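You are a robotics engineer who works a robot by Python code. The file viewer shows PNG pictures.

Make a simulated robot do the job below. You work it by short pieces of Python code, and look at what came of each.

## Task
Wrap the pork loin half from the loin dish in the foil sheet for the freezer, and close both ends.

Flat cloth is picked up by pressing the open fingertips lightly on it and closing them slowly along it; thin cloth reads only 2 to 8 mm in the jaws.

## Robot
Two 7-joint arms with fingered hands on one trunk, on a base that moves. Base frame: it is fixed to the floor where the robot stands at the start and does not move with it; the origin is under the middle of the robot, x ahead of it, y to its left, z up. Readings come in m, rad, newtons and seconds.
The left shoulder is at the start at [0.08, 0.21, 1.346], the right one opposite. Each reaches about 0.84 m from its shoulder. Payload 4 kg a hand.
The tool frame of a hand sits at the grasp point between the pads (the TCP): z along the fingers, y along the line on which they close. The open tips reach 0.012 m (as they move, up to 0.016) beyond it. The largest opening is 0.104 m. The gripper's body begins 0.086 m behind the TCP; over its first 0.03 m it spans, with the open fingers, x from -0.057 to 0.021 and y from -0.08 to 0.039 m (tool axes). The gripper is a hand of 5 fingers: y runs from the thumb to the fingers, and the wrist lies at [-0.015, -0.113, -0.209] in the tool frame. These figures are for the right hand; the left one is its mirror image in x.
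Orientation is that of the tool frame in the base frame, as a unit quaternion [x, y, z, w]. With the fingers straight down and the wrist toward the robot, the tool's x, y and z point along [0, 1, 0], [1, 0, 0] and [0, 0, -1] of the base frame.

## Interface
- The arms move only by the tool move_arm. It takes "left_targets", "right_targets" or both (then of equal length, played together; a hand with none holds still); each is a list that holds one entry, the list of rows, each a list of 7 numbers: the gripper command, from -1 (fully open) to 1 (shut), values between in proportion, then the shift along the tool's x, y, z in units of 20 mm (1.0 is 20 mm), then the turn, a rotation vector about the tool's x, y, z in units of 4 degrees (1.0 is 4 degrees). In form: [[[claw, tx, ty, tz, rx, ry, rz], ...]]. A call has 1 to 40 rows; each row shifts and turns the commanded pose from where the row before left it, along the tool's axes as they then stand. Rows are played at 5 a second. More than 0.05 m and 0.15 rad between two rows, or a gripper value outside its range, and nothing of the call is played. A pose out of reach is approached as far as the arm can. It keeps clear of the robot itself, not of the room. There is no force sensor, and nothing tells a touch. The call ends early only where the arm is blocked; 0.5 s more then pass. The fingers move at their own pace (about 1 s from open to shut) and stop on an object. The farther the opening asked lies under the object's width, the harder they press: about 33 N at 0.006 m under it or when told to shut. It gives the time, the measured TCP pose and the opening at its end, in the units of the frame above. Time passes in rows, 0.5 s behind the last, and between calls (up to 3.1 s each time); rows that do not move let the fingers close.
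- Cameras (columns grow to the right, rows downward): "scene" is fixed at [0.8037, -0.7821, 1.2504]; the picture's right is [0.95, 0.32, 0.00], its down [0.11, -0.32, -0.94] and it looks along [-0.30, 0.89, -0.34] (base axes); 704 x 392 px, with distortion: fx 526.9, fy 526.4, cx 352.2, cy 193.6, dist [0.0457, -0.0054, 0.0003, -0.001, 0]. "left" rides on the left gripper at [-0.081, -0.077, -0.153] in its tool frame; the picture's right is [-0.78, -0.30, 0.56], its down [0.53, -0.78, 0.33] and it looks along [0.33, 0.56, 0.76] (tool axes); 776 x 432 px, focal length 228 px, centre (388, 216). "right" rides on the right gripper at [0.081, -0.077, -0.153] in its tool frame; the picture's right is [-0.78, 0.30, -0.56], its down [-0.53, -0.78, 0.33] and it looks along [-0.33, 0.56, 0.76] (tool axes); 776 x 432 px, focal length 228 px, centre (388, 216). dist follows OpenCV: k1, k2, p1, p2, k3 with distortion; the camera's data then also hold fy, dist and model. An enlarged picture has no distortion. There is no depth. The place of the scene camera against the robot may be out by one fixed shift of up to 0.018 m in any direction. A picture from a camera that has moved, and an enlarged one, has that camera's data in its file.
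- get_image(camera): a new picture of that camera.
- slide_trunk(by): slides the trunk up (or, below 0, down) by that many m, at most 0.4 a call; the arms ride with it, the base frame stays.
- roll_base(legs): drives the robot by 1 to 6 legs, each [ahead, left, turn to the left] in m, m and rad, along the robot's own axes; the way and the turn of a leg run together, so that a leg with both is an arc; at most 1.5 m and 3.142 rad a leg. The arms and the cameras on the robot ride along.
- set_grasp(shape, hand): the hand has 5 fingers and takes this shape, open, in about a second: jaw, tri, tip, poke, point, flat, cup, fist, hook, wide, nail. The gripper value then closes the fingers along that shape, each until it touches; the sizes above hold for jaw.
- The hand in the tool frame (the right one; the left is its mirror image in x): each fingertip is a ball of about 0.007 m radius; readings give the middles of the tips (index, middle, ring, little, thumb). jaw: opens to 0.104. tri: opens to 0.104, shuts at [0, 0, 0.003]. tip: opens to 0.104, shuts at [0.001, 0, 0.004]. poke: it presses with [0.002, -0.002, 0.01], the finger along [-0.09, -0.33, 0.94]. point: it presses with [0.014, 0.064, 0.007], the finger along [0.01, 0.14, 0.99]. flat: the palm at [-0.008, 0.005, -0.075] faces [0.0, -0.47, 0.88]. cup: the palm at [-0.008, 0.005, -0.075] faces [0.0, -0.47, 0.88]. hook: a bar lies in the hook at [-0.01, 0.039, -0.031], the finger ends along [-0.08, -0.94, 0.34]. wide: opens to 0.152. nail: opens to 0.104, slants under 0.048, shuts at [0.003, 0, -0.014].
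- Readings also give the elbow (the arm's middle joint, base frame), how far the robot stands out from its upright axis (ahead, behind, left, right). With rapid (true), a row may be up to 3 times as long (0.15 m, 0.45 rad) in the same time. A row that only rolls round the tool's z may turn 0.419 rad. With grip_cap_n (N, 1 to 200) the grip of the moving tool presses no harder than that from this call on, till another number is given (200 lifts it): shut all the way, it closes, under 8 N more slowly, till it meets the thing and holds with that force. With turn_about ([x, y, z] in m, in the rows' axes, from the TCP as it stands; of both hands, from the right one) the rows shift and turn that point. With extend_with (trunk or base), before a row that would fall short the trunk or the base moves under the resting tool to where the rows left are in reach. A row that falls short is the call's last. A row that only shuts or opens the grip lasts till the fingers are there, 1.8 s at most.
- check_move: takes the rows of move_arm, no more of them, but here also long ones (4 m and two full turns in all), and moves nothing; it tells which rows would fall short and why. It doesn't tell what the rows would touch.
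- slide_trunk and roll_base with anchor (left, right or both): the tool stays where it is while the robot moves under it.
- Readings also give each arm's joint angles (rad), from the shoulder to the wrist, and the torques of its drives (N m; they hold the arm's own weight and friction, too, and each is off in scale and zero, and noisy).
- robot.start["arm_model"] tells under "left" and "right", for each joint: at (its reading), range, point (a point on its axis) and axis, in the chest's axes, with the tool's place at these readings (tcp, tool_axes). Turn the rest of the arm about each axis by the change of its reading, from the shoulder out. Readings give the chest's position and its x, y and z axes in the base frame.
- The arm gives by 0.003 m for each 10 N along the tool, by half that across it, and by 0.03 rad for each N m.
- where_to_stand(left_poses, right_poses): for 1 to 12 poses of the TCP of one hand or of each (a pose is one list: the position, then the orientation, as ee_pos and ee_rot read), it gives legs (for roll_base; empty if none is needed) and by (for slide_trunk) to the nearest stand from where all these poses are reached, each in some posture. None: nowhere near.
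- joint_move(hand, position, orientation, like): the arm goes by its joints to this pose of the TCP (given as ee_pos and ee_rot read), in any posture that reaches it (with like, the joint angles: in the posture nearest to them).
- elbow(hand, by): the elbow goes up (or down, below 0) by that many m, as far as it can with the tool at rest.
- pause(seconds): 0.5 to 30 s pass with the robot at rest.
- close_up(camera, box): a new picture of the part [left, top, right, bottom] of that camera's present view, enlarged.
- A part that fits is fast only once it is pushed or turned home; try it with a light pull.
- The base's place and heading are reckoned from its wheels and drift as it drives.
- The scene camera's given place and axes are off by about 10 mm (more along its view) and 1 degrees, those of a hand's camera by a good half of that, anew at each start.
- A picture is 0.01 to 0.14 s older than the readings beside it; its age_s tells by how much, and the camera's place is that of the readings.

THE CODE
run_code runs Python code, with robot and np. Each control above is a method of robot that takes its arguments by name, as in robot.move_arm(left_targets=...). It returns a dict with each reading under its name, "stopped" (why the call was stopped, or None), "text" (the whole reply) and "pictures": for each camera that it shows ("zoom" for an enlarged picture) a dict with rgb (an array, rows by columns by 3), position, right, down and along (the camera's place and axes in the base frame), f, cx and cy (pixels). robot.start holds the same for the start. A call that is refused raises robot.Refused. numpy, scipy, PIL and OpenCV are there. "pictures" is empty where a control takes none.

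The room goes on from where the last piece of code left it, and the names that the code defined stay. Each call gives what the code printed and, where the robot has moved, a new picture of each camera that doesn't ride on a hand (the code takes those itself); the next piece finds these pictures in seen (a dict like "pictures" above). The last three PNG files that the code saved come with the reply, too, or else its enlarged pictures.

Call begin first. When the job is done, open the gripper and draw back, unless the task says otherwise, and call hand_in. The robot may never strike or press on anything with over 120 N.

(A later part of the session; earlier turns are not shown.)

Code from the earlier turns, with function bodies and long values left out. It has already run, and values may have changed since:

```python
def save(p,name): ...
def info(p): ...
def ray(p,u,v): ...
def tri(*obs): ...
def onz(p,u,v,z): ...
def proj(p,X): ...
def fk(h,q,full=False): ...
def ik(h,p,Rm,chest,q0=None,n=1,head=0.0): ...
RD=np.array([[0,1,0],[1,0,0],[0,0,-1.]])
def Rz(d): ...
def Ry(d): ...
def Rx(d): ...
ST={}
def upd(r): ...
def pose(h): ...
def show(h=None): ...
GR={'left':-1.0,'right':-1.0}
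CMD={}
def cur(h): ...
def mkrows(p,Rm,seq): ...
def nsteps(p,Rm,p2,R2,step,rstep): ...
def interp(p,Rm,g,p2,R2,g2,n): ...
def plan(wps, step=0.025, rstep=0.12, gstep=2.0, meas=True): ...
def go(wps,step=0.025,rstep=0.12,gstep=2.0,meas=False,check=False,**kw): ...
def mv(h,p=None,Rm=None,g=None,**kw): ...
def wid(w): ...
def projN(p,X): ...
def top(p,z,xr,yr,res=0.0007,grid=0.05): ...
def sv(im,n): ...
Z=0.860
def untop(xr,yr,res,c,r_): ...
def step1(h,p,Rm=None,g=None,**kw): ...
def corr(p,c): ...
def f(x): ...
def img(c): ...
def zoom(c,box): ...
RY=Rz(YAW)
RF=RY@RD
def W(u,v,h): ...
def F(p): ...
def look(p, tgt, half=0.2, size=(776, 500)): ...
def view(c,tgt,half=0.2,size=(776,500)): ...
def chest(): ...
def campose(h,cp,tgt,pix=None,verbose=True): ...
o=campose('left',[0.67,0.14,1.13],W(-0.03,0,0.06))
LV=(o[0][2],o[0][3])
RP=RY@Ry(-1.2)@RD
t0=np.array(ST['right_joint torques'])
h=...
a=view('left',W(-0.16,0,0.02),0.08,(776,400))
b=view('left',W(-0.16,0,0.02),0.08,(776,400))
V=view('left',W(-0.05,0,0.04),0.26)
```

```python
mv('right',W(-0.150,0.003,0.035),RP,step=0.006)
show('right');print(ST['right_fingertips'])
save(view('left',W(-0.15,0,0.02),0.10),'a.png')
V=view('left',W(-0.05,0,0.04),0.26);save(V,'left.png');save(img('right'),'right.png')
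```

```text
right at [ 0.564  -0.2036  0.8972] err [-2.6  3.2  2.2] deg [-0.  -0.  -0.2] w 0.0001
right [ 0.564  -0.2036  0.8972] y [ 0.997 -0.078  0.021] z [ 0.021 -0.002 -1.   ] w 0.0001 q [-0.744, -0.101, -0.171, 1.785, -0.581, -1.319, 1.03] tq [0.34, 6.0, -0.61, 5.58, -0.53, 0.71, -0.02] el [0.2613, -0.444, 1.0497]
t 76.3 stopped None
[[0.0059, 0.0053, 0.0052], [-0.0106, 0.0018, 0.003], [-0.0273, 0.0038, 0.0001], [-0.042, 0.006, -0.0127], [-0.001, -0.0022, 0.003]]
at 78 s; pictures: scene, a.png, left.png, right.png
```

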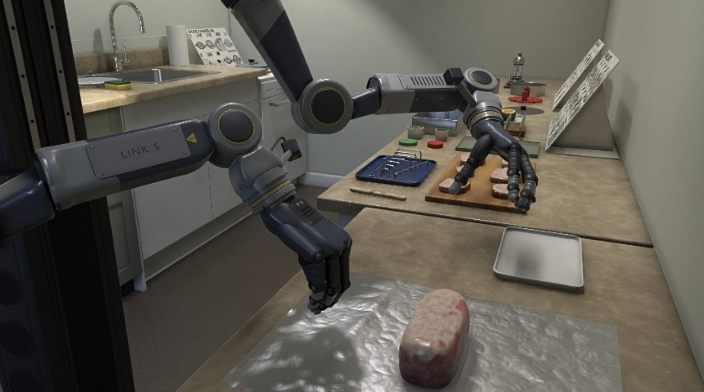

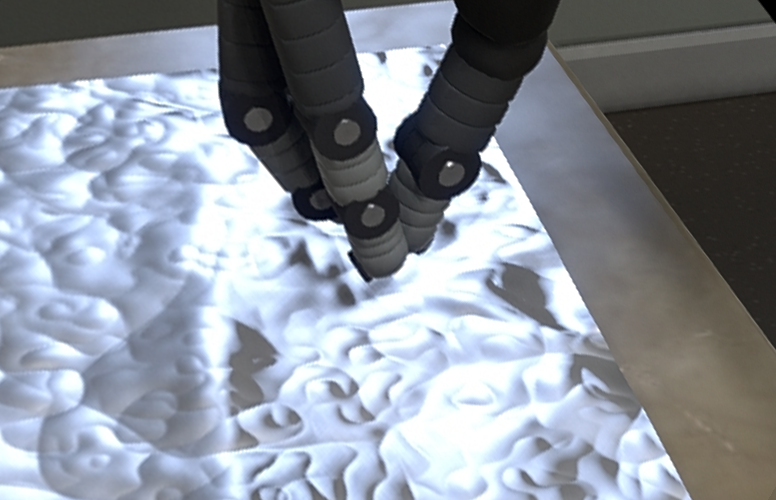

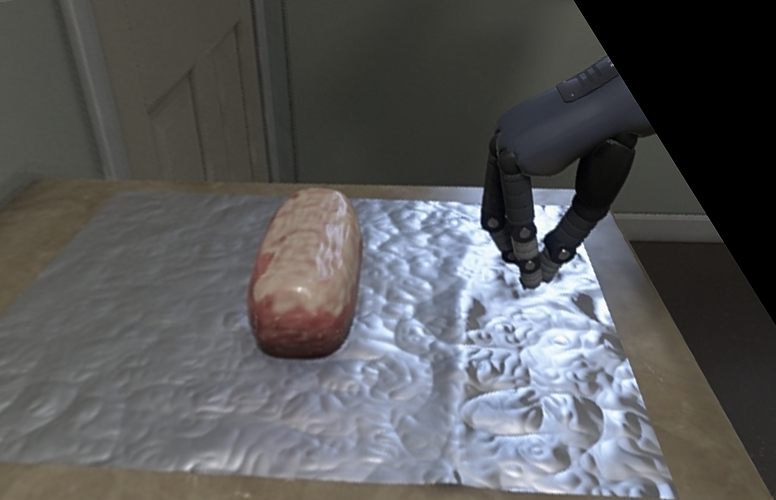

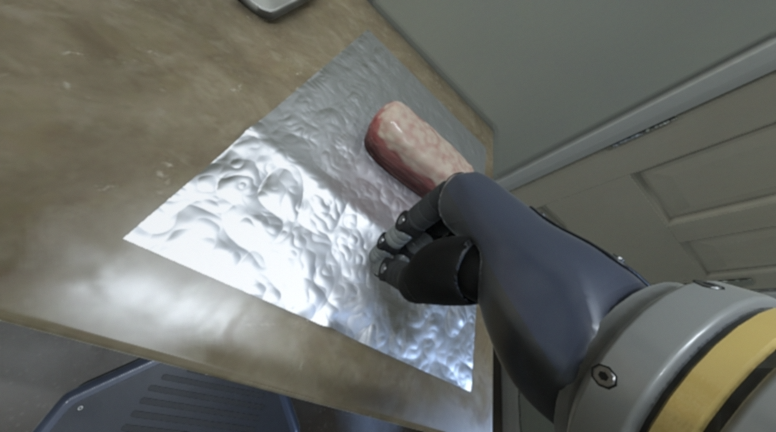

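```python
go({'right':[(W(-0.15,0.003,0.10),RP,None),(W(0.0,0.003,0.10),RP,wid(0.09))]},meas=True)
mv('right',W(0.0,0.003,0.05),RP,meas=True,step=0.015)
mv('right',W(0.0,0.003,0.018),RP,meas=True,step=0.008)
t0=np.array(ST['right_joint torques']);print(t0)
for h in np.arange(0.016,0.004,-0.0015):
    step1('right',W(0,0.003,h))
    if t0[3]-ST['right_joint torques'][3]>2.0: break
hh=h
print(ST['right_fingertips'],F(pose('right')[0]),h)
V0=view('left',W(-0.05,0,0.04),0.26);save(V0,'left.png')
```

```text
right at [ 0.7188 -0.219   0.9608] err [ 2.6 -1.   0.8] deg [-0.  -0.  -0.2] w 0.0895
right at [ 0.716  -0.2175  0.9092] err [-0.2  0.5 -0.8] deg [0.4 0.2 0.3] w 0.0901
right at [ 0.7147 -0.2193  0.8767] err [-1.5 -1.3 -1.3] deg [-0.1 -0.3 -0.2] w 0.0901
[-0.32 11.41 -0.74  6.02 -0.43  0.87 -0.02]
[ 0.7162 -0.218   0.876 ] [ 0.715  -0.2182  0.8754] [-1.2 -0.2 -0.6] [0.49, 12.14, -0.71, 6.29, -0.35, 1.01, -0.07] 0.0901 None
[ 0.7162 -0.218   0.8745] [ 0.715  -0.2177  0.8749] [-1.2  0.3  0.4] [0.29, 12.18, -0.85, 6.07, -0.39, 1.05, -0.04] 0.0901 None
[ 0.7162 -0.218   0.873 ] [ 0.7157 -0.2184  0.8713] [-0.5 -0.4 -1.7] [0.59, 11.56, -0.69, 6.16, -0.38, 1.03, -0.05] 0.0901 None
[ 0.7162 -0.218   0.8715] [ 0.7155 -0.2189  0.8719] [-0.7 -0.9  0.4] [-0.19, 10.69, -1.03, 5.47, -0.18, 0.51, -0.15] 0.0901 None
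[ 0.7162 -0.218   0.87  ] [ 0.716  -0.219   0.8715] [-0.2 -1.   1.5] [0.31, 9.29, -0.81, 3.87, -0.11, 0.27, -0.16] 0.0904 None
[[0.0059, 0.0519, 0.004], [-0.0126, 0.0524, 0.0033], [-0.0281, 0.0522, 0.0002], [-0.0437, 0.0532, -0.017], [-0.0001, -0.0536, 0.0039]] [-0.0001  0.002   0.0115] 0.010000000000000002
at 88 s; pictures: scene, left.png
```

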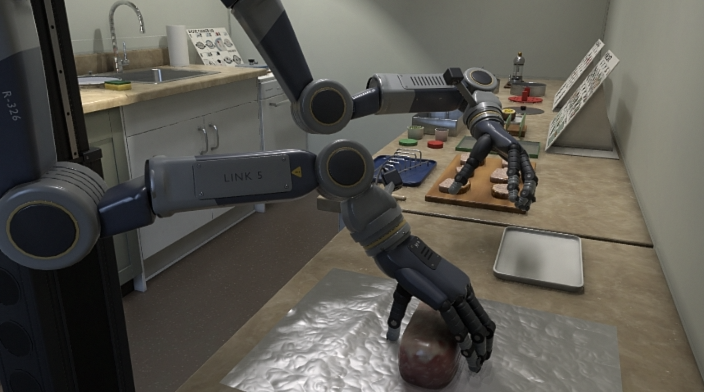

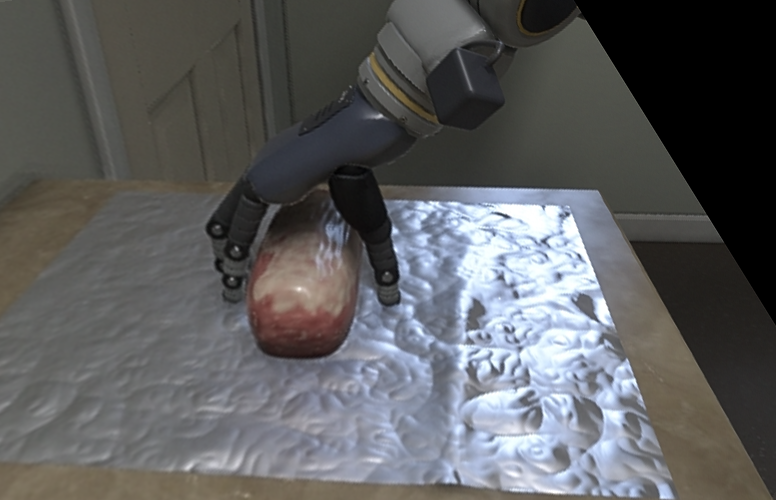

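```python
p=CMD['right'][0]
mv('right',p+[-0.02,-0.014,0],step=0.004)
show('right');print(ST['right_fingertips'])
V1=view('left',W(-0.05,0,0.04),0.26);save(V1,'left.png')
```

```text
right at [ 0.6968 -0.231   0.871 ] err [0.6 1.  1. ] deg [ 0.   0.1 -0.2] w 0.0914
right [ 0.6968 -0.231   0.871 ] y [ 0.997 -0.078  0.02 ] z [ 0.02  -0.001 -1.   ] w 0.0914 q [-0.593, 0.159, 0.051, 1.454, -0.426, -1.077, 0.716] tq [0.26, 7.11, -0.82, 3.9, -0.21, -0.03, -0.26] el [0.3173, -0.3926, 1.0468]
t 89.5 stopped None
[[0.0059, 0.0519, 0.004], [-0.0126, 0.0524, 0.0033], [-0.0281, 0.0522, 0.0002], [-0.0437, 0.0532, -0.017], [-0.0004, -0.0542, 0.0023]]
at 90 s; pictures: scene, left.png
```

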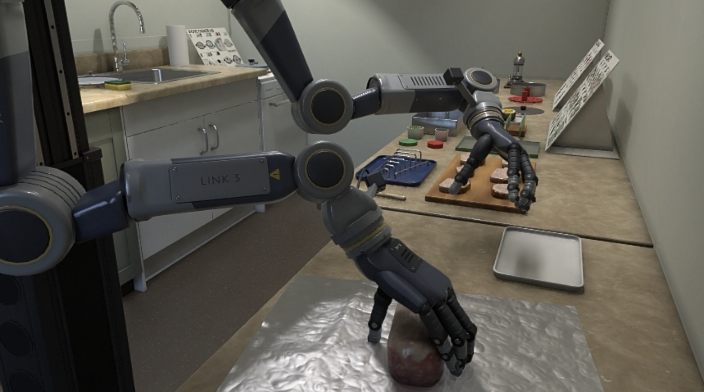

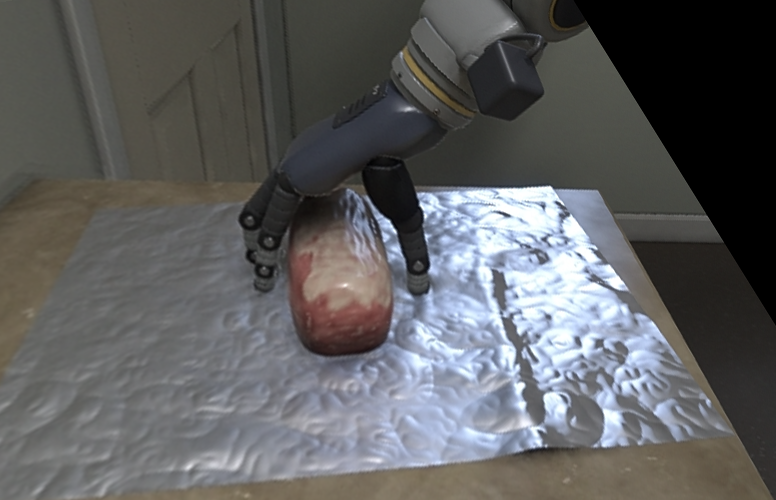

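```python
L=img('left');R=img('right');S=img('scene')
sv(np.hstack([top(q,Z,(0.42,0.98),(-0.45,0.0),0.001) for q in (L,R,S)]),'a.png')
save(R,'right.png')
```

```text
at 90 s; pictures: a.png, right.png
```

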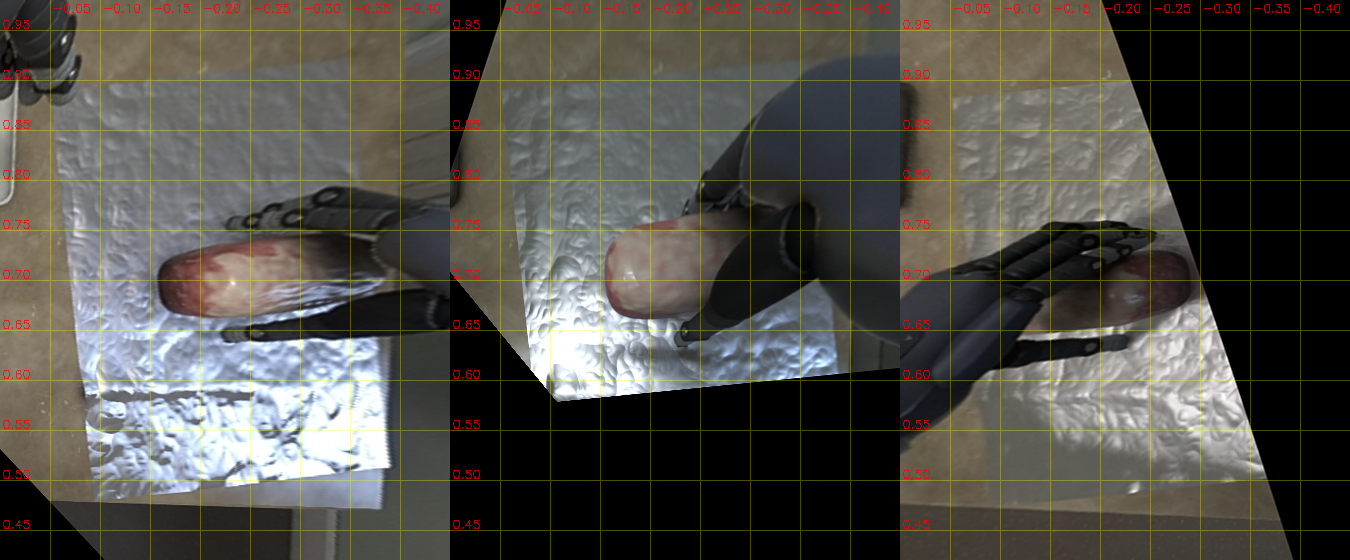

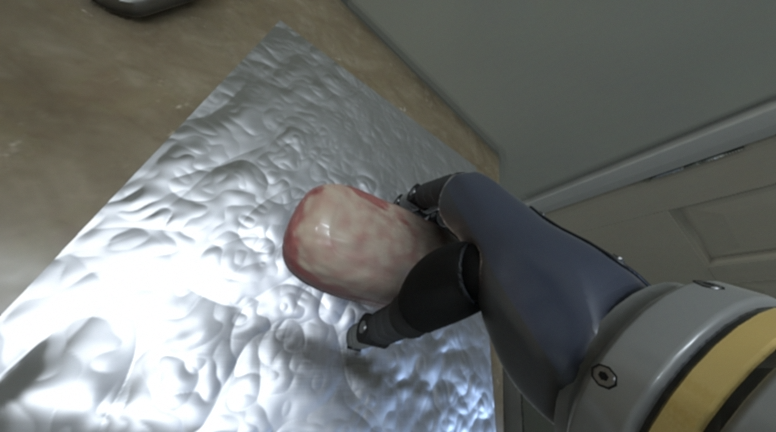

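```python
def Rh(yaw,pitch=0,roll=0): return Rz(yaw)@Rx(roll)@Ry(pitch)@RD
mv('right',[0.699,-0.226,0.878],Rh(5,0.3),step=0.004,meas=True)
t0=np.array(ST['right_joint torques']);print(t0)
for z in [0.874,0.872,0.8705,0.869,0.868]:
    step1('right',[0.699,-0.226,z])
    if t0[3]-ST['right_joint torques'][3]>2.3: break
print(ST['right_fingertips'])
zz=z
mv('right',[0.689,-0.244,zz],Rh(1,0.3),step=0.003)
show('right');print(ST['right_fingertips'])
L=img('left');R=img('right')
sv(np.hstack([top(q,Z,(0.40,0.98),(-0.47,0.0),0.001) for q in (L,R)]),'a.png')
save(view('left',W(-0.05,0,0.04),0.26),'left.png')
```

```text
right at [ 0.6976 -0.2274  0.8761] err [-1.4 -1.4 -1.9] deg [-0.2 -0.4 -0.2] w 0.0907
[-0.19 10.94 -0.95  6.54 -0.31  1.05 -0.01]
[ 0.699 -0.226  0.874] [ 0.6981 -0.228   0.8729] [-0.9 -2.  -1.1] [0.44, 10.01, -0.73, 6.31, -0.29, 1.17, -0.01] 0.0907 None
[ 0.699 -0.226  0.872] [ 0.6971 -0.2272  0.871 ] [-1.9 -1.2 -1. ] [-0.21, 8.44, -0.99, 5.17, -0.13, 0.73, -0.03] 0.0904 None
[ 0.699  -0.226   0.8705] [ 0.6958 -0.2268  0.8725] [-3.2 -0.8  2. ] [1.3, 7.83, -0.24, 3.59, -0.24, 0.85, -0.15] 0.0894 None
[[0.005, 0.0461, 0.006], [-0.0108, 0.0487, 0.0039], [-0.0278, 0.0472, 0.0007], [-0.0426, 0.0477, -0.0147], [-0.0015, -0.0423, 0.006]]
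right at [ 0.6877 -0.2442  0.871 ] err [-1.3 -0.2  0.5] deg [-0.2 -0.5  0.3] w 0.0837
right [ 0.6877 -0.2442  0.871 ] y [1.    0.023 0.004] z [ 0.004 -0.004 -1.   ] w 0.0837 q [-0.548, 0.11, 0.063, 1.513, -0.326, -1.045, 0.536] tq [0.57, 5.0, -0.42, 3.87, -0.21, -0.37, -0.09] el [0.3063, -0.3988, 1.0445]
t 95.4 stopped None
[[0.006, 0.0478, 0.0041], [-0.011, 0.0503, 0.0039], [-0.0272, 0.0449, 0.0006], [-0.0436, 0.0453, -0.0138], [0.0002, -0.0477, 0.0032]]
at 96 s; pictures: scene, a.png, left.png
```

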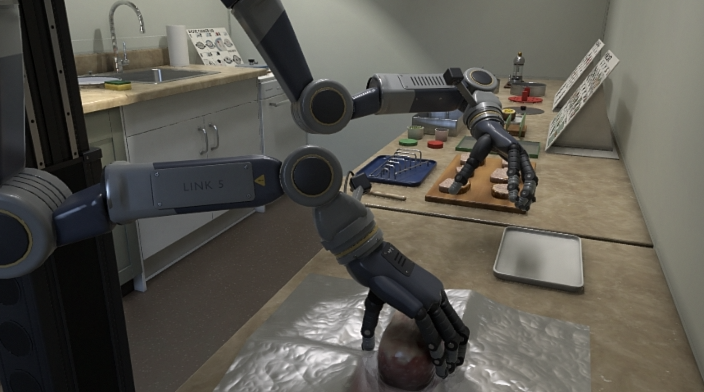

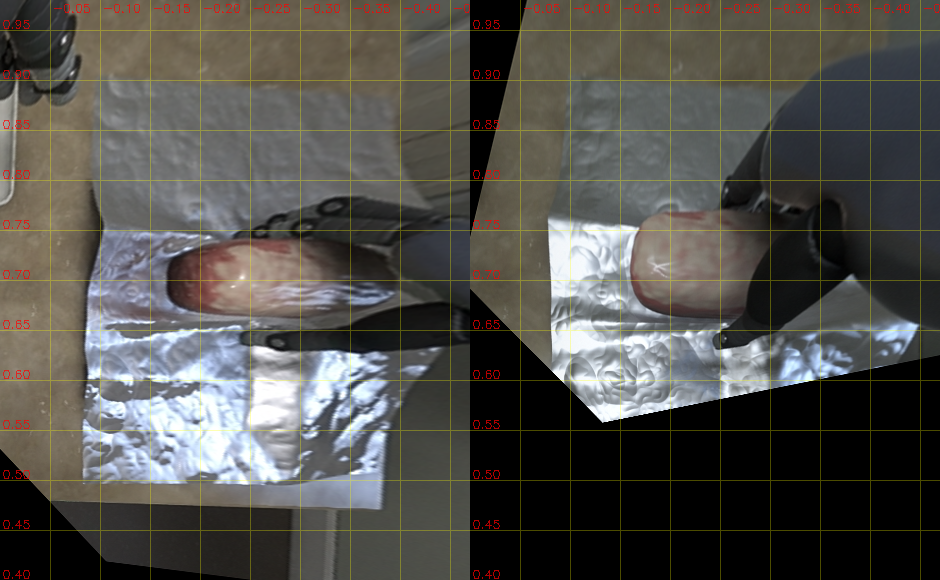

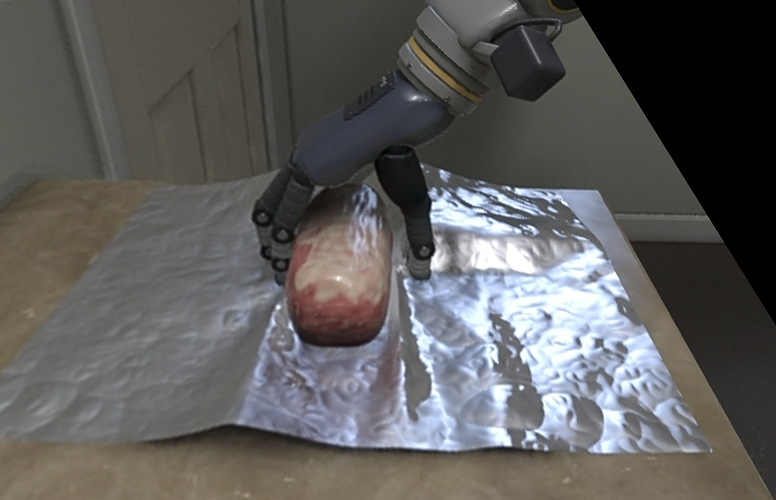

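```python
mv('right',[0.69,-0.244,0.885],Rh(1,0),step=0.004)
print(ST['right_fingertips'])
mv('right',[0.69,-0.244,0.97],Rh(1,0),step=0.012,g=wid(0.1))
o=campose('right',[0.62,-0.62,1.08],[0.69,-0.24,0.89])
L=img('left');R=img('right')
sv(np.hstack([top(q,Z,(0.40,0.98),(-0.47,0.0),0.001) for q in (L,R)]),'a.png')
save(view('left',[0.68,-0.24,0.89],0.26),'left.png');save(zoom('scene',[200,200,650,392]),'zs.png')
```

```text
right at [ 0.6884 -0.2444  0.8833] err [-1.6 -0.4 -1.7] deg [-0.4 -0.2  0.3] w 0.0921
[[0.0063, 0.0517, 0.0041], [-0.0113, 0.0517, 0.0037], [-0.0278, 0.0519, 0.0], [-0.0435, 0.0497, -0.0153], [-0.0002, -0.0527, 0.0029]]
right at [ 0.6874 -0.2452  0.968 ] err [-2.6 -1.2 -2. ] deg [-0.3 -0.2  0.3] w 0.0975
2.4 255 [ 0.6436 -0.538   0.9108] y [ 0.96  0.11 -0.27] z [-0.25  0.8  -0.55] [ 0.52  0.57  0.64  0.89  0.47 -1.84 -0.63]
2.41 240 [ 0.6729 -0.5407  0.9162] y [ 0.98  0.21 -0.05] z [-0.2   0.75 -0.64] [ 0.54  0.63  0.63  0.78  0.53 -1.79 -0.86]
2.5 270 [ 0.6143 -0.5319  0.9124] y [ 0.88  0.02 -0.48] z [-0.27  0.85 -0.46] [ 0.49  0.5   0.66  1.01  0.41 -1.91 -0.39]
at 99 s; pictures: scene, a.png, left.png, zs.png
```

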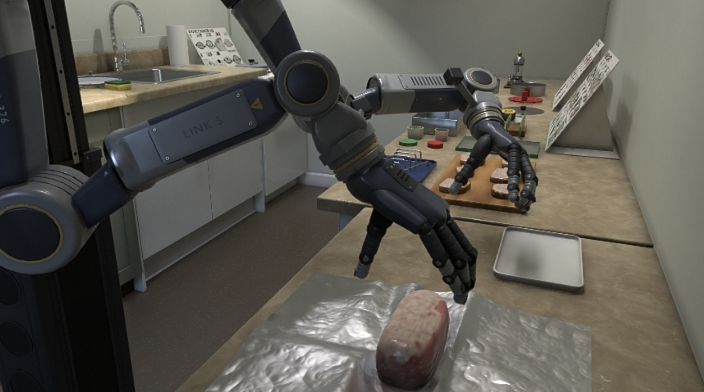

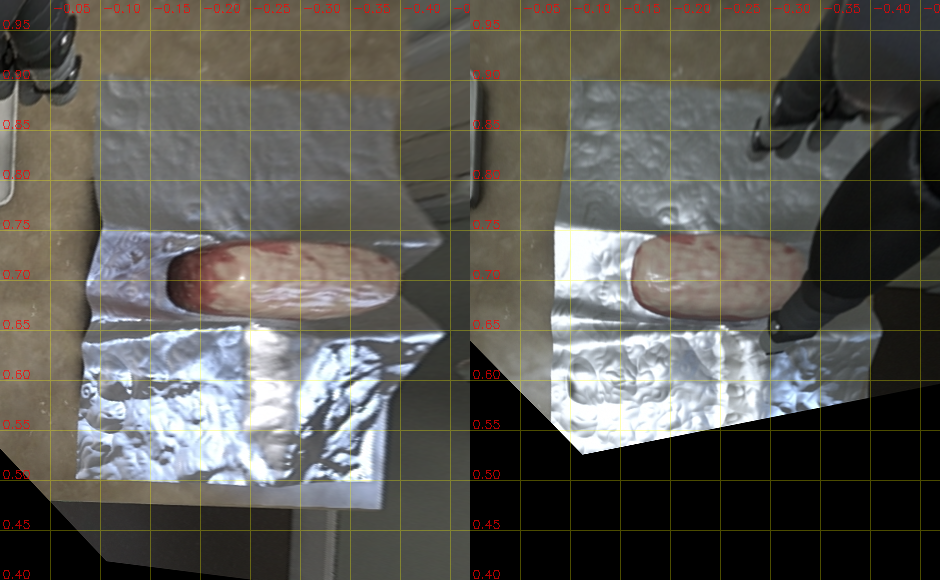

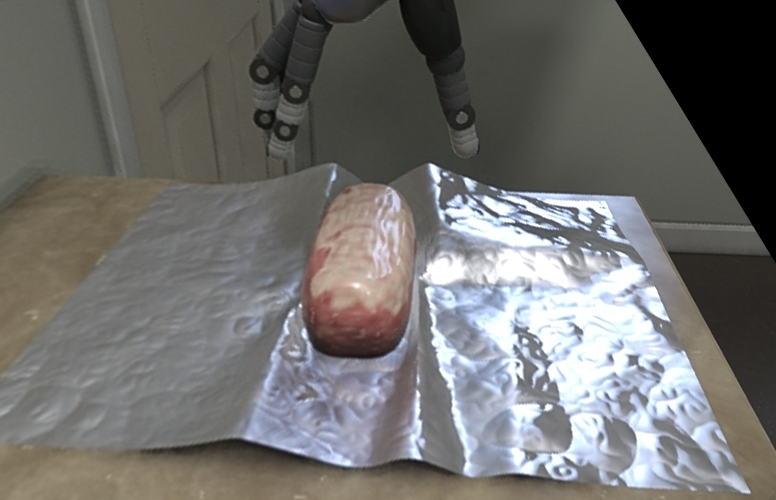

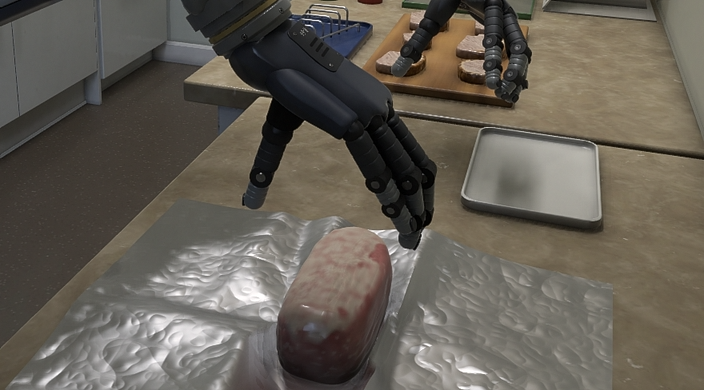

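```python
o=campose('right',[0.64,-0.62,1.12],[0.69,-0.24,0.89])
RV=(o[0][2],o[0][3])
go({'right':[([0.69,-0.35,1.02],None),([0.66,-0.52,1.0],RV[1]),RV]},meas=True)
show('right')
VR=view('right',[0.69,-0.26,0.88],0.26);save(VR,'right.png')
VL=view('left',[0.69,-0.24,0.88],0.26);save(VL,'left.png')
```

```text
2.55 240 [ 0.6881 -0.5519  0.9499] y [ 0.96  0.26 -0.08] z [-0.24  0.68 -0.7 ] [ 0.52  0.7   0.57  0.84  0.49 -1.84 -0.82]
2.56 255 [ 0.6587 -0.5513  0.9444] y [ 0.95  0.14 -0.28] z [-0.29  0.73 -0.62] [ 0.51  0.64  0.59  0.95  0.42 -1.89 -0.59]
2.65 225 [ 0.7154 -0.5484  0.9616] y [0.91 0.39 0.12] z [-0.16  0.63 -0.76] [ 0.52  0.76  0.57  0.75  0.55 -1.82 -1.04]
right at [ 0.6887 -0.5515  0.9473] err [ 0.6  0.4 -2.6] deg [ 0.2  0.1 -0.1] w 0.0975
right [ 0.6887 -0.5515  0.9473] y [ 0.962  0.261 -0.076] z [-0.239  0.679 -0.694] w 0.0975 q [0.529, 0.682, 0.538, 0.86, 0.531, -1.845, -0.808] tq [-0.01, 17.19, -1.12, 5.04, 0.74, -0.36, -0.09] el [0.4554, -0.4883, 1.1042]
t 103.0 stopped None
at 103 s; pictures: scene, right.png, left.png
```

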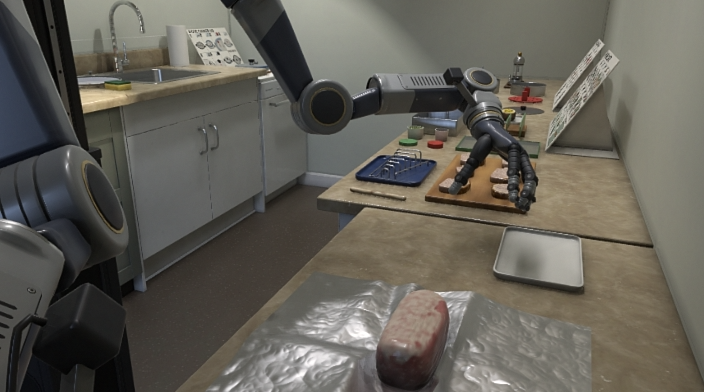

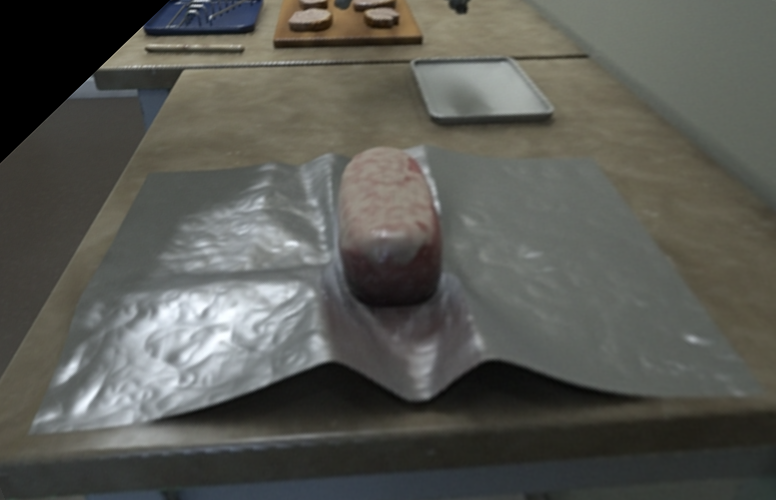

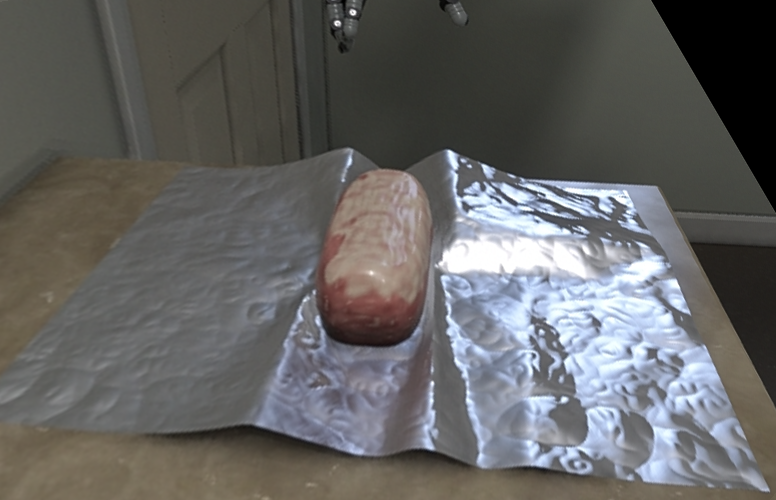

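```python
for n,a,b in [('near tent',(332,361),(447,150)),('far tent',(490,358),(346,148)),('NR',(30,432),(628,191)),('FR',(762,395),(182,168)),('NL',(148,173),(768,491)),('far ridge L',(424,147),(252,424)),('near ridge L',(330,154),(427,449))]:
    print(n,tri((VR,*a),(VL,*b)))
print('valley',onz(VR,418,402,Z+.002),'FL',onz(VR,594,159,Z))
print('table edge R',onz(VR,0,463,Z),onz(VR,400,432,Z),onz(VR,770,405,Z))
print('loin ends',onz(VR,392,304,Z+.008),onz(VL,372,346,Z+.008))
A=img('right');B=img('left')
sv(np.hstack([top(q,Z,(0.42,0.96),(-0.45,-0.03),0.0008) for q in (A,B)]),'a.png')
save(view('right',[0.69,-0.38,0.87],0.14),'right.png')
```

```text
near tent (array([ 0.6476, -0.3757,  0.8909]), [0.0014, 0.0014])
far tent (array([ 0.7304, -0.3795,  0.8876]), [0.0032, 0.0032])
NR (array([ 0.4939, -0.3743,  0.8591]), [0.0021, 0.0021])
FR (array([ 0.8816, -0.3947,  0.8565]), [0.0024, 0.0024])
NL (array([ 0.5001, -0.0765,  0.8599]), [0.0013, 0.0013])
far ridge L (array([ 0.7467, -0.0876,  0.8765]), [0.001, 0.001])
near ridge L (array([ 0.6615, -0.0816,  0.8716]), [0.0006, 0.0006])
valley [ 0.6898 -0.3816  0.862 ] FL [ 0.9047 -0.0993  0.86  ]
table edge R [ 0.484  -0.3924  0.86  ] [ 0.6777 -0.3988  0.86  ] [ 0.8748 -0.4064  0.86  ]
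loin ends [ 0.6867 -0.3035  0.868 ] [ 0.6945 -0.1573  0.868 ]
at 103 s; pictures: a.png, right.png
```

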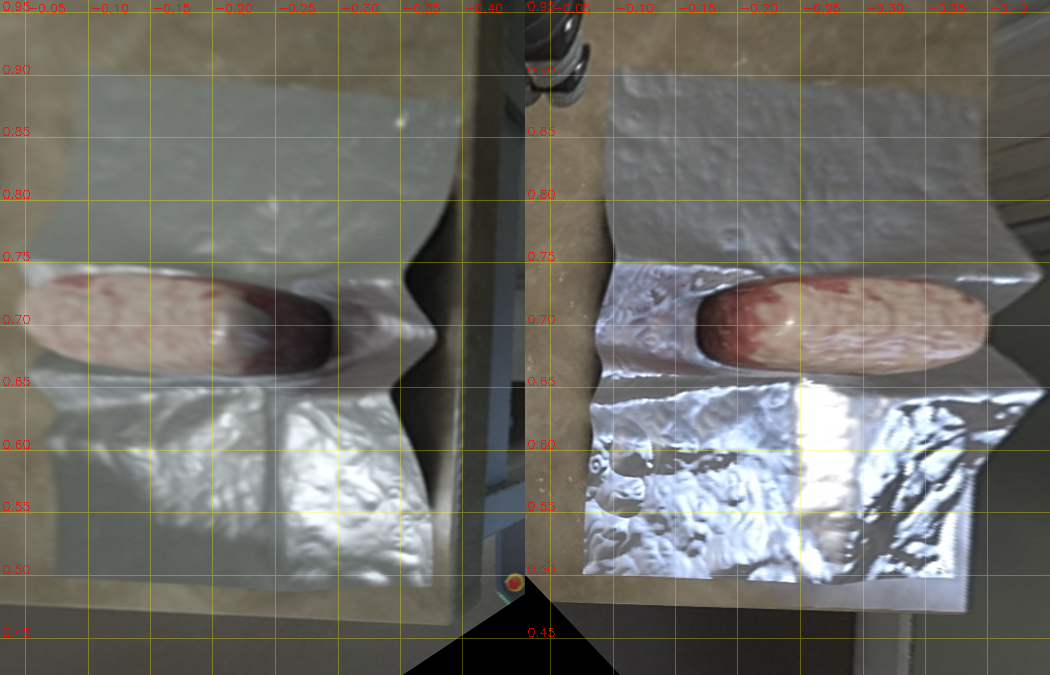

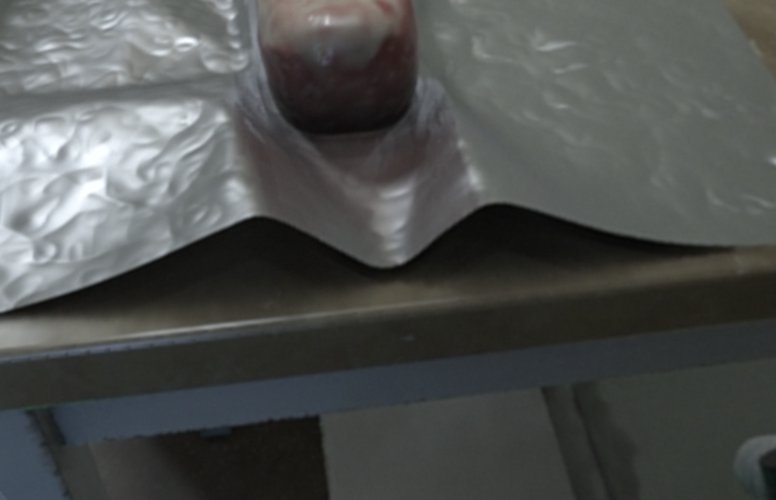

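```python
mv('right',[0.66,-0.52,1.0],Rh(60),meas=True)
for s_ in ['point','hook','cup','flat']:
    r=upd(robot.set_grasp(shape=s_,hand='right'));print(s_,ST['right_fingertips'],ST['right_gripper_width'])
GR['right']=-1
show('right')
save(view('left',[0.64,-0.5,1.02],0.2),'left.png');save(img('right'),'right.png')
```

```text
right at [ 0.6579 -0.5203  1.0023] err [-2.1 -0.3  2.3] deg [-0.1 -0.4 -0. ] w 0.0975
point [[0.0133, 0.0607, 0.0023], [-0.0098, -0.0066, -0.055], [-0.0243, -0.0114, -0.0576], [-0.0376, -0.0103, -0.0616], [0.0185, 0.0337, -0.0267]] 0.0001
hook [[0.0081, 0.0346, -0.0154], [-0.0119, 0.0387, -0.008], [-0.0283, 0.0326, -0.0148], [-0.0471, 0.0235, -0.0293], [0.0486, 0.0498, -0.0417]] 0.0403
cup [[0.0185, 0.097, -0.0264], [-0.009, 0.1086, -0.0201], [-0.0359, 0.099, -0.0267], [-0.062, 0.0721, -0.0337], [0.0542, 0.041, -0.0343]] 0.052
flat [[0.0122, 0.0967, -0.0248], [-0.0104, 0.1065, -0.0198], [-0.0331, 0.0973, -0.0241], [-0.0553, 0.0755, -0.0358], [0.0421, 0.0556, -0.0463]] 0.0
right [ 0.6579 -0.5204  1.002 ] y [0.5   0.866 0.002] z [ 0.006 -0.002 -1.   ] w 0.0 q [0.398, 0.482, 0.279, 1.532, 0.576, -2.007, -1.449] tq [0.33, 13.97, -0.84, 4.5, 0.58, 0.18, -0.06] el [0.4113, -0.4486, 1.0684]
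t 111.3 stopped None
at 111 s; pictures: scene, left.png, right.png
```

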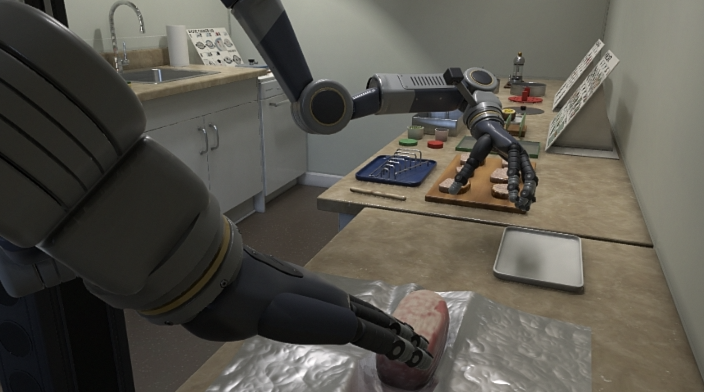

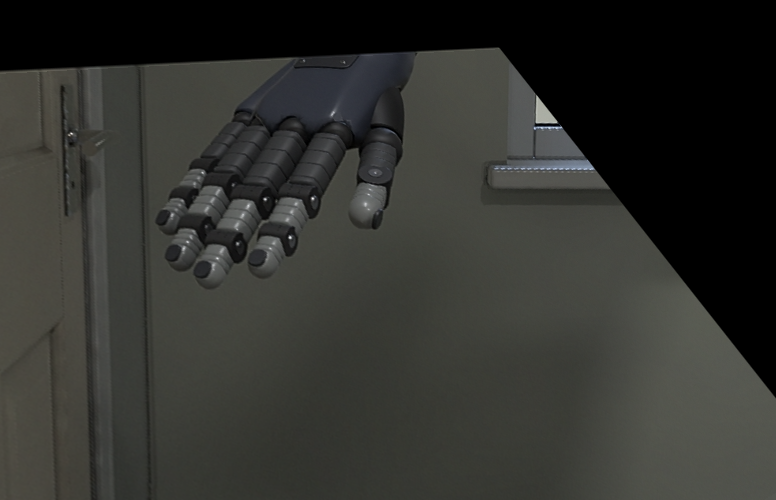

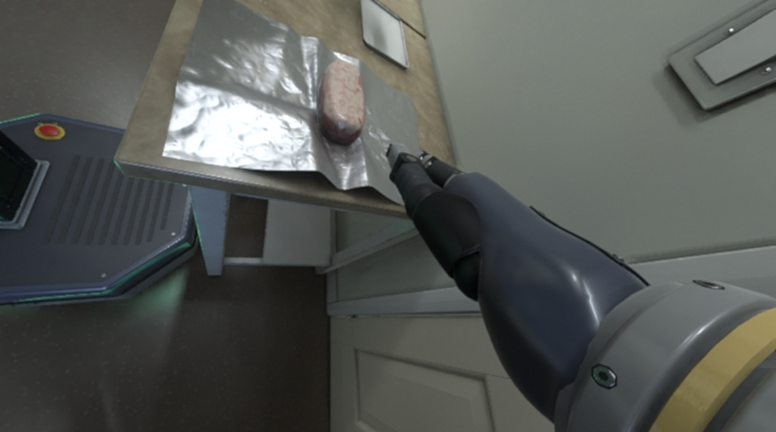

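```python
MT={'right':np.array([-0.0104,0.1065,-0.0198]),'left':np.array([0.0104,0.1065,-0.0198])}
def Rflat(head,slope,roll=0): return Rz(head)@Ry(slope)@Rx(roll)@Ry(-28)@RD
def flat(h,tip,head,slope,roll=0):
    Rm=Rflat(head,slope,roll);return (np.array(tip,float)-Rm@MT[h],Rm)
def tips(h):
    p,Rm=pose(h);return p+np.array(ST[h+'_fingertips'])@Rm.T
tests=[('right',flat('right',[0.635,-0.41,0.869],85,15)),('right',flat('right',[0.585,-0.26,0.91],70,15)),('right',flat('right',[0.74,-0.41,0.869],88,15)),('right',flat('right',[0.80,-0.26,0.91],90,15)),('right',flat('right',[0.70,-0.26,0.93],80,5)),('left',flat('left',[0.585,-0.19,0.91],-80,15)),('left',flat('left',[0.585,-0.07,0.88],-80,15)),('left',flat('left',[0.80,-0.07,0.88],-90,15))]
for ch in [chest(),chest()+[0,0,0.1],chest()+[0,0,-0.1],chest()+[0,-0.1,0],chest()+[0.05,-0.05,0.05],chest()+[-0.1,0,0]]:
    print(ch)
    for h,(p,Rm) in tests:
        e,q=ik(h,p,Rm,ch,ST[h+'_joint angles'],n=3);print('  ',h,round(e,3),q.round(2))
```

```text
[ 0.2208 -0.1968  1.3457]
   right 0.0 [ 0.57  0.48  0.22  0.81  0.58 -1.83 -2.23]
   right 0.0 [ 0.34 -0.19  0.09  1.66  0.88 -1.56 -1.69]
   right 0.01 [ 0.53  0.95  0.21  0.05  0.53 -1.5  -2.32]
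   right 0.001 [ 0.21  1.02  0.28  0.05  0.59 -1.41 -2.09]
   right 0.0 [ 0.16  0.35  0.28  1.03  0.91 -1.66 -1.86]
   left 0.0 [ 0.11 -0.1   0.08  1.59  0.88 -1.53 -1.64]
   left 0.0 [ 0.35  0.07  0.28  1.33  0.76 -1.79 -2.  ]
   left 0.02 [ 0.32  0.98  0.18  0.05  0.65 -1.38 -2.19]
[ 0.2208 -0.1968  1.4457]
   right 0.004 [ 0.68  0.72  0.2   0.05  0.5  -1.4  -2.52]
   right 0.0 [ 0.33 -0.12  0.1   1.27  0.91 -1.36 -1.95]
   right 0.05 [ 0.51  0.81  0.22  0.05  0.55 -1.25 -2.43]
   right 0.038 [ 0.19  0.87  0.28  0.05  0.62 -1.17 -2.22]
   right 0.0 [ 0.21  0.49  0.35  0.49  0.81 -1.45 -2.21]
   left 0.0 [ 0.11 -0.04  0.08  1.19  0.91 -1.33 -1.91]
   left 0.0 [ 0.41  0.17  0.26  0.88  0.7  -1.55 -2.25]
   left 0.06 [ 0.3   0.84  0.19  0.05  0.67 -1.14 -2.31]
[ 0.2208 -0.1968  1.2457]
   right 0.0 [ 0.88  0.47 -0.31  1.17  0.95 -1.99 -1.88]
   right 0.0 [ 0.32 -0.14  0.11  1.96  0.91 -1.79 -1.42]
   right 0.0 [ 0.48  0.84  0.2   0.57  0.6  -1.87 -2.06]
   right 0.0 [ 0.14  0.88  0.22  0.64  0.68 -1.74 -1.79]
   right 0.0 [ 0.15  0.36  0.26  1.35  0.97 -1.84 -1.57]
   left 0.0 [ 0.11 -0.04  0.09  1.88  0.9  -1.76 -1.38]
   left 0.0 [ 0.87  0.09 -0.28  1.65  0.9  -1.99 -1.7 ]
   left 0.0 [ 0.31  0.99  0.12  0.36  0.71 -1.68 -1.97]
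[ 0.2208 -0.2968  1.3457]
   right 0.0 [ 0.31  0.27  0.22  1.08  0.73 -1.73 -2.02]
   right 0.0 [ 0.22 -0.27 -0.17  1.71  0.83 -1.26 -1.47]
   right 0.0 [ 0.29  0.73  0.23  0.42  0.63 -1.55 -2.12]
   right 0.0 [-0.02  0.91  0.28  0.26  0.66 -1.35 -1.93]
   right 0.0 [-0.04  0.27  0.17  1.12  1.02 -1.42 -1.69]
   left 0.0 [ 0.29  0.03  0.26  1.47  0.81 -1.81 -1.87]
   left 0.0 [ 0.67  0.3   0.23  1.08  0.61 -1.94 -2.21]
   left 0.042 [ 0.49  1.01  0.13  0.05  0.61 -1.42 -2.28]
[ 0.2708 -0.2468  1.3957]
   right 0.0 [ 0.49  0.26  0.26  0.92  0.61 -1.74 -2.28]
   right 0.0 [ 0.38 -0.38 -0.05  1.61  0.88 -1.34 -1.82]
   right 0.0 [ 0.46  0.72  0.22  0.25  0.57 -1.5  -2.33]
   right 0.0 [ 0.07  0.72  0.25  0.41  0.68 -1.41 -2.03]
   right 0.0 [ 0.11  0.16  0.17  1.08  1.02 -1.48 -1.9 ]
   left 0.0 [ 0.2  -0.19  0.21  1.49  0.88 -1.58 -1.93]
   left 0.0 [ 0.52  0.09  0.37  1.15  0.62 -1.83 -2.3 ]
   left 0.024 [ 0.44  0.89  0.15  0.05  0.62 -1.38 -2.33]
[ 0.1208 -0.1968  1.3457]
   right 0.001 [ 0.55  0.94  0.23  0.05  0.53 -1.51 -2.3 ]
   right 0.0 [ 0.17  0.13  0.15  1.37  0.85 -1.51 -1.61]
   right 0.059 [ 0.43  1.01  0.22  0.05  0.56 -1.31 -2.25]
   right 0.058 [ 0.16  1.07  0.27  0.05  0.61 -1.2  -2.06]
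   right 0.0 [ 0.18  0.76  0.35  0.42  0.77 -1.5  -1.99]
   left 0.0 [ 0.08  0.23  0.09  1.25  0.85 -1.51 -1.62]
   left 0.0 [ 0.35  0.37  0.17  0.99  0.76 -1.67 -1.94]
   left 0.075 [ 0.25  1.04  0.18  0.05  0.67 -1.18 -2.15]
at 111 s; pictures: none, as the robot has not moved
```

```python
mv('right',*flat('right',[0.745,-0.43,0.92],75,20),meas=True)
show('right')
r=upd(robot.slide_trunk(by=-0.1,anchor='both'));print(r['stopped'],chest());show()
CMD.clear()
mv('right',*flat('right',[0.742,-0.40,0.874],88,14),meas=True,step=0.012)
show('right');print(tips('right'))
save(img('right'),'right.png');save(view('left',[0.72,-0.28,0.9],0.22),'left.png')
```

```text
right at [ 0.7097 -0.5263  0.8862] err [1.3 0.2 0.6] deg [ 0.   0.1 -0.2] w 0.0
right [ 0.7097 -0.5263  0.8862] y [0.26  0.956 0.139] z [ 0.034  0.134 -0.99 ] w 0.0 q [0.489, 0.658, 0.222, 0.799, 0.592, -1.745, -1.936] tq [0.01, 17.22, -0.53, 4.65, 0.67, -0.37, -0.1] el [0.4474, -0.4851, 1.0966]
t 113.0 stopped None
None [ 0.221  -0.1979  1.247 ]
left [0.7404 0.0585 0.9756] y [ 0.869 -0.475  0.136] z [-0.217 -0.614 -0.759] w 0.1009 q [0.344, 0.723, 0.363, 1.164, 0.831, -1.932, -0.62] tq [0.29, 17.37, -0.58, 3.9, 1.59, 0.19, -0.06] el [0.475, 0.068, 1.0092]
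right [ 0.7093 -0.5264  0.8858] y [0.26  0.956 0.139] z [ 0.034  0.134 -0.99 ] w 0.0 q [0.445, 0.698, 0.264, 1.077, 0.616, -1.991, -1.738] tq [0.01, 17.21, -0.71, 4.58, 0.66, -0.08, -0.1] el [0.4584, -0.4818, 1.0065]
t 115.1 stopped None
right at [ 0.7279 -0.4985  0.829 ] err [-0.3 -0.4 -0. ] deg [-0.2  0.   0. ] w 0.0
right [ 0.7279 -0.4985  0.829 ] y [0.033 0.971 0.238] z [ 0.008  0.238 -0.971] w 0.0 q [0.45, 0.822, 0.199, 0.618, 0.628, -1.878, -2.037] tq [0.25, 19.17, -0.07, 4.98, 0.73, -0.76, -0.09] el [0.4854, -0.4963, 1.0286]
t 116.7 stopped None
[[ 0.7187 -0.4101  0.8761]
 [ 0.7417 -0.4004  0.8737]
 [ 0.764  -0.4109  0.8756]
 [ 0.7855 -0.4356  0.8825]
 [ 0.6887 -0.4539  0.8876]]
at 117 s; pictures: scene, right.png, left.png
```

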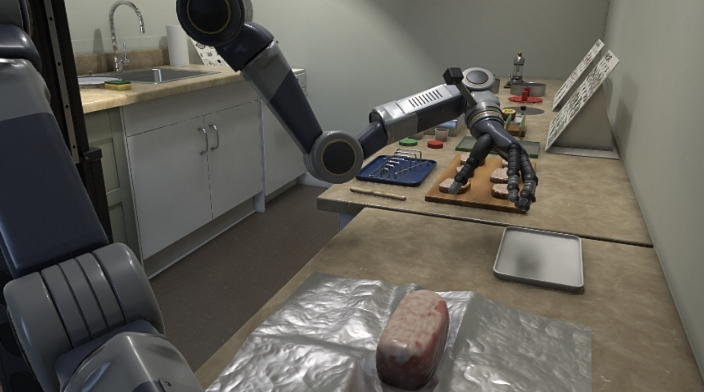

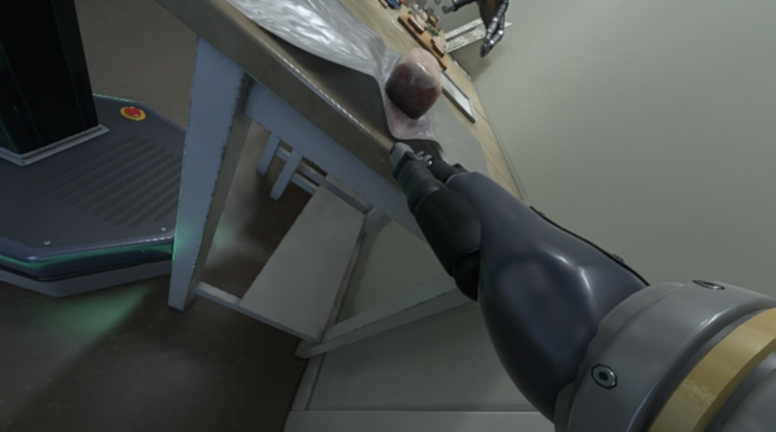

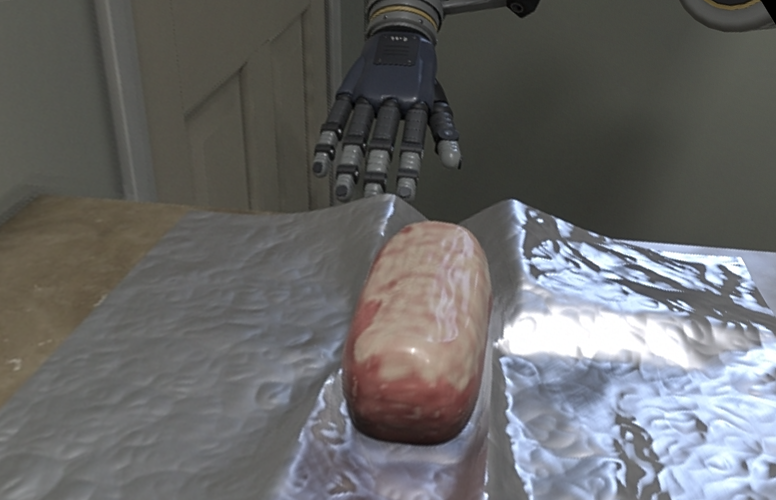

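```python
go({'right':[flat('right',[0.741,-0.395,0.869],88,13),flat('right',[0.742,-0.352,0.869],88,13)]},meas=True,step=0.005)
show('right');print(tips('right'))
save(view('right',[0.75,-0.38,0.875],0.1),'right.png');save(view('left',[0.74,-0.30,0.9],0.2),'left.png')
```

```text
right at [ 0.728  -0.4504  0.8228] err [-0.2 -1.1  0.5] deg [0.3 0.1 0.3] w 0.0
right [ 0.728  -0.4504  0.8228] y [0.029 0.964 0.264] z [ 0.006  0.264 -0.965] w 0.0 q [0.347, 0.735, 0.223, 0.733, 0.677, -1.857, -1.963] tq [0.29, 18.27, -0.33, 4.86, 0.73, -0.48, -0.02] el [0.4737, -0.4684, 1.011]
t 119.2 stopped None
[[ 0.7185 -0.3633  0.8722]
 [ 0.7414 -0.3535  0.8701]
 [ 0.7638 -0.3639  0.8716]
 [ 0.7854 -0.3887  0.8779]
 [ 0.6887 -0.4076  0.8826]]
at 119 s; pictures: scene, right.png, left.png
```

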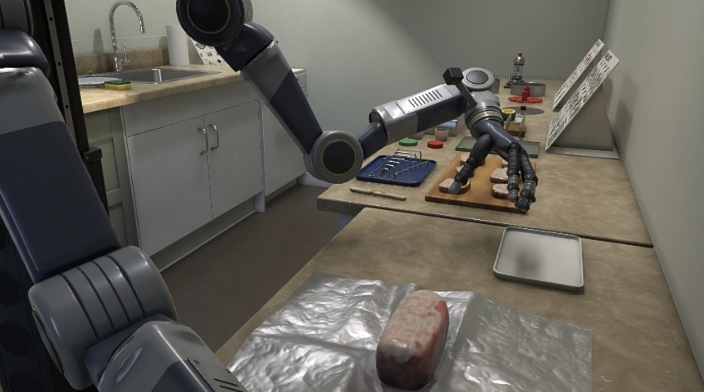

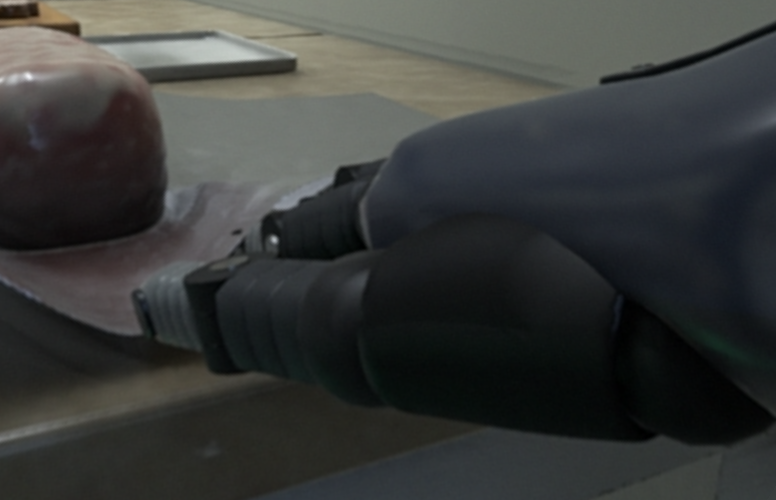

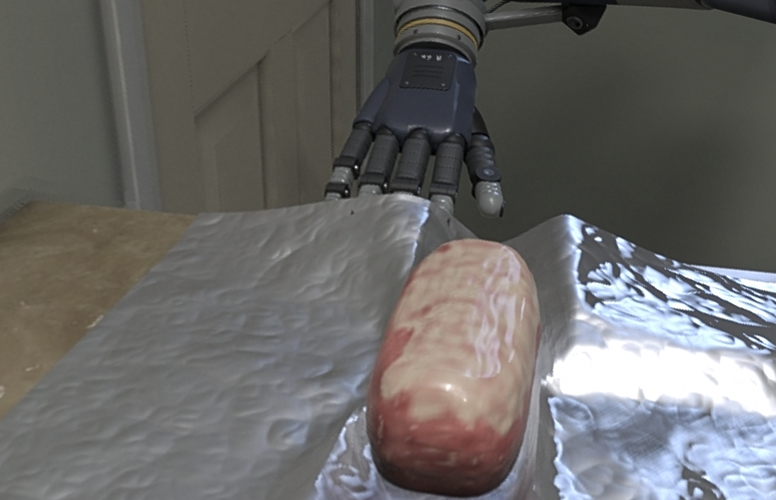

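```python
go({'right':[flat('right',[0.765,-0.350,0.880],88,11,-5),flat('right',[0.805,-0.350,0.905],88,8,-18)]},meas=True,step=0.006,rstep=0.04)
show('right');print(tips('right'))
save(view('right',[0.78,-0.36,0.89],0.14),'right.png');save(view('left',[0.76,-0.27,0.9],0.22),'left.png')
```

```text
right at [ 0.8136 -0.443   0.85  ] err [ 0.9  0.6 -0.1] deg [ 0.  -0.   0.1] w 0.0
right [ 0.8136 -0.443   0.85  ] y [-0.114  0.941  0.319] z [ 0.285  0.339 -0.897] w 0.0 q [0.353, 0.93, 0.253, 0.438, 0.764, -1.684, -2.269] tq [0.57, 20.89, -0.28, 5.06, 0.74, -0.53, 0.04] el [0.5125, -0.4837, 1.0524]
t 122.8 stopped None
[[ 0.7839 -0.3606  0.8994]
 [ 0.8057 -0.3497  0.9051]
 [ 0.8272 -0.3593  0.9128]
 [ 0.8473 -0.3835  0.9239]
 [ 0.7552 -0.4066  0.8971]]
at 123 s; pictures: scene, right.png, left.png
```

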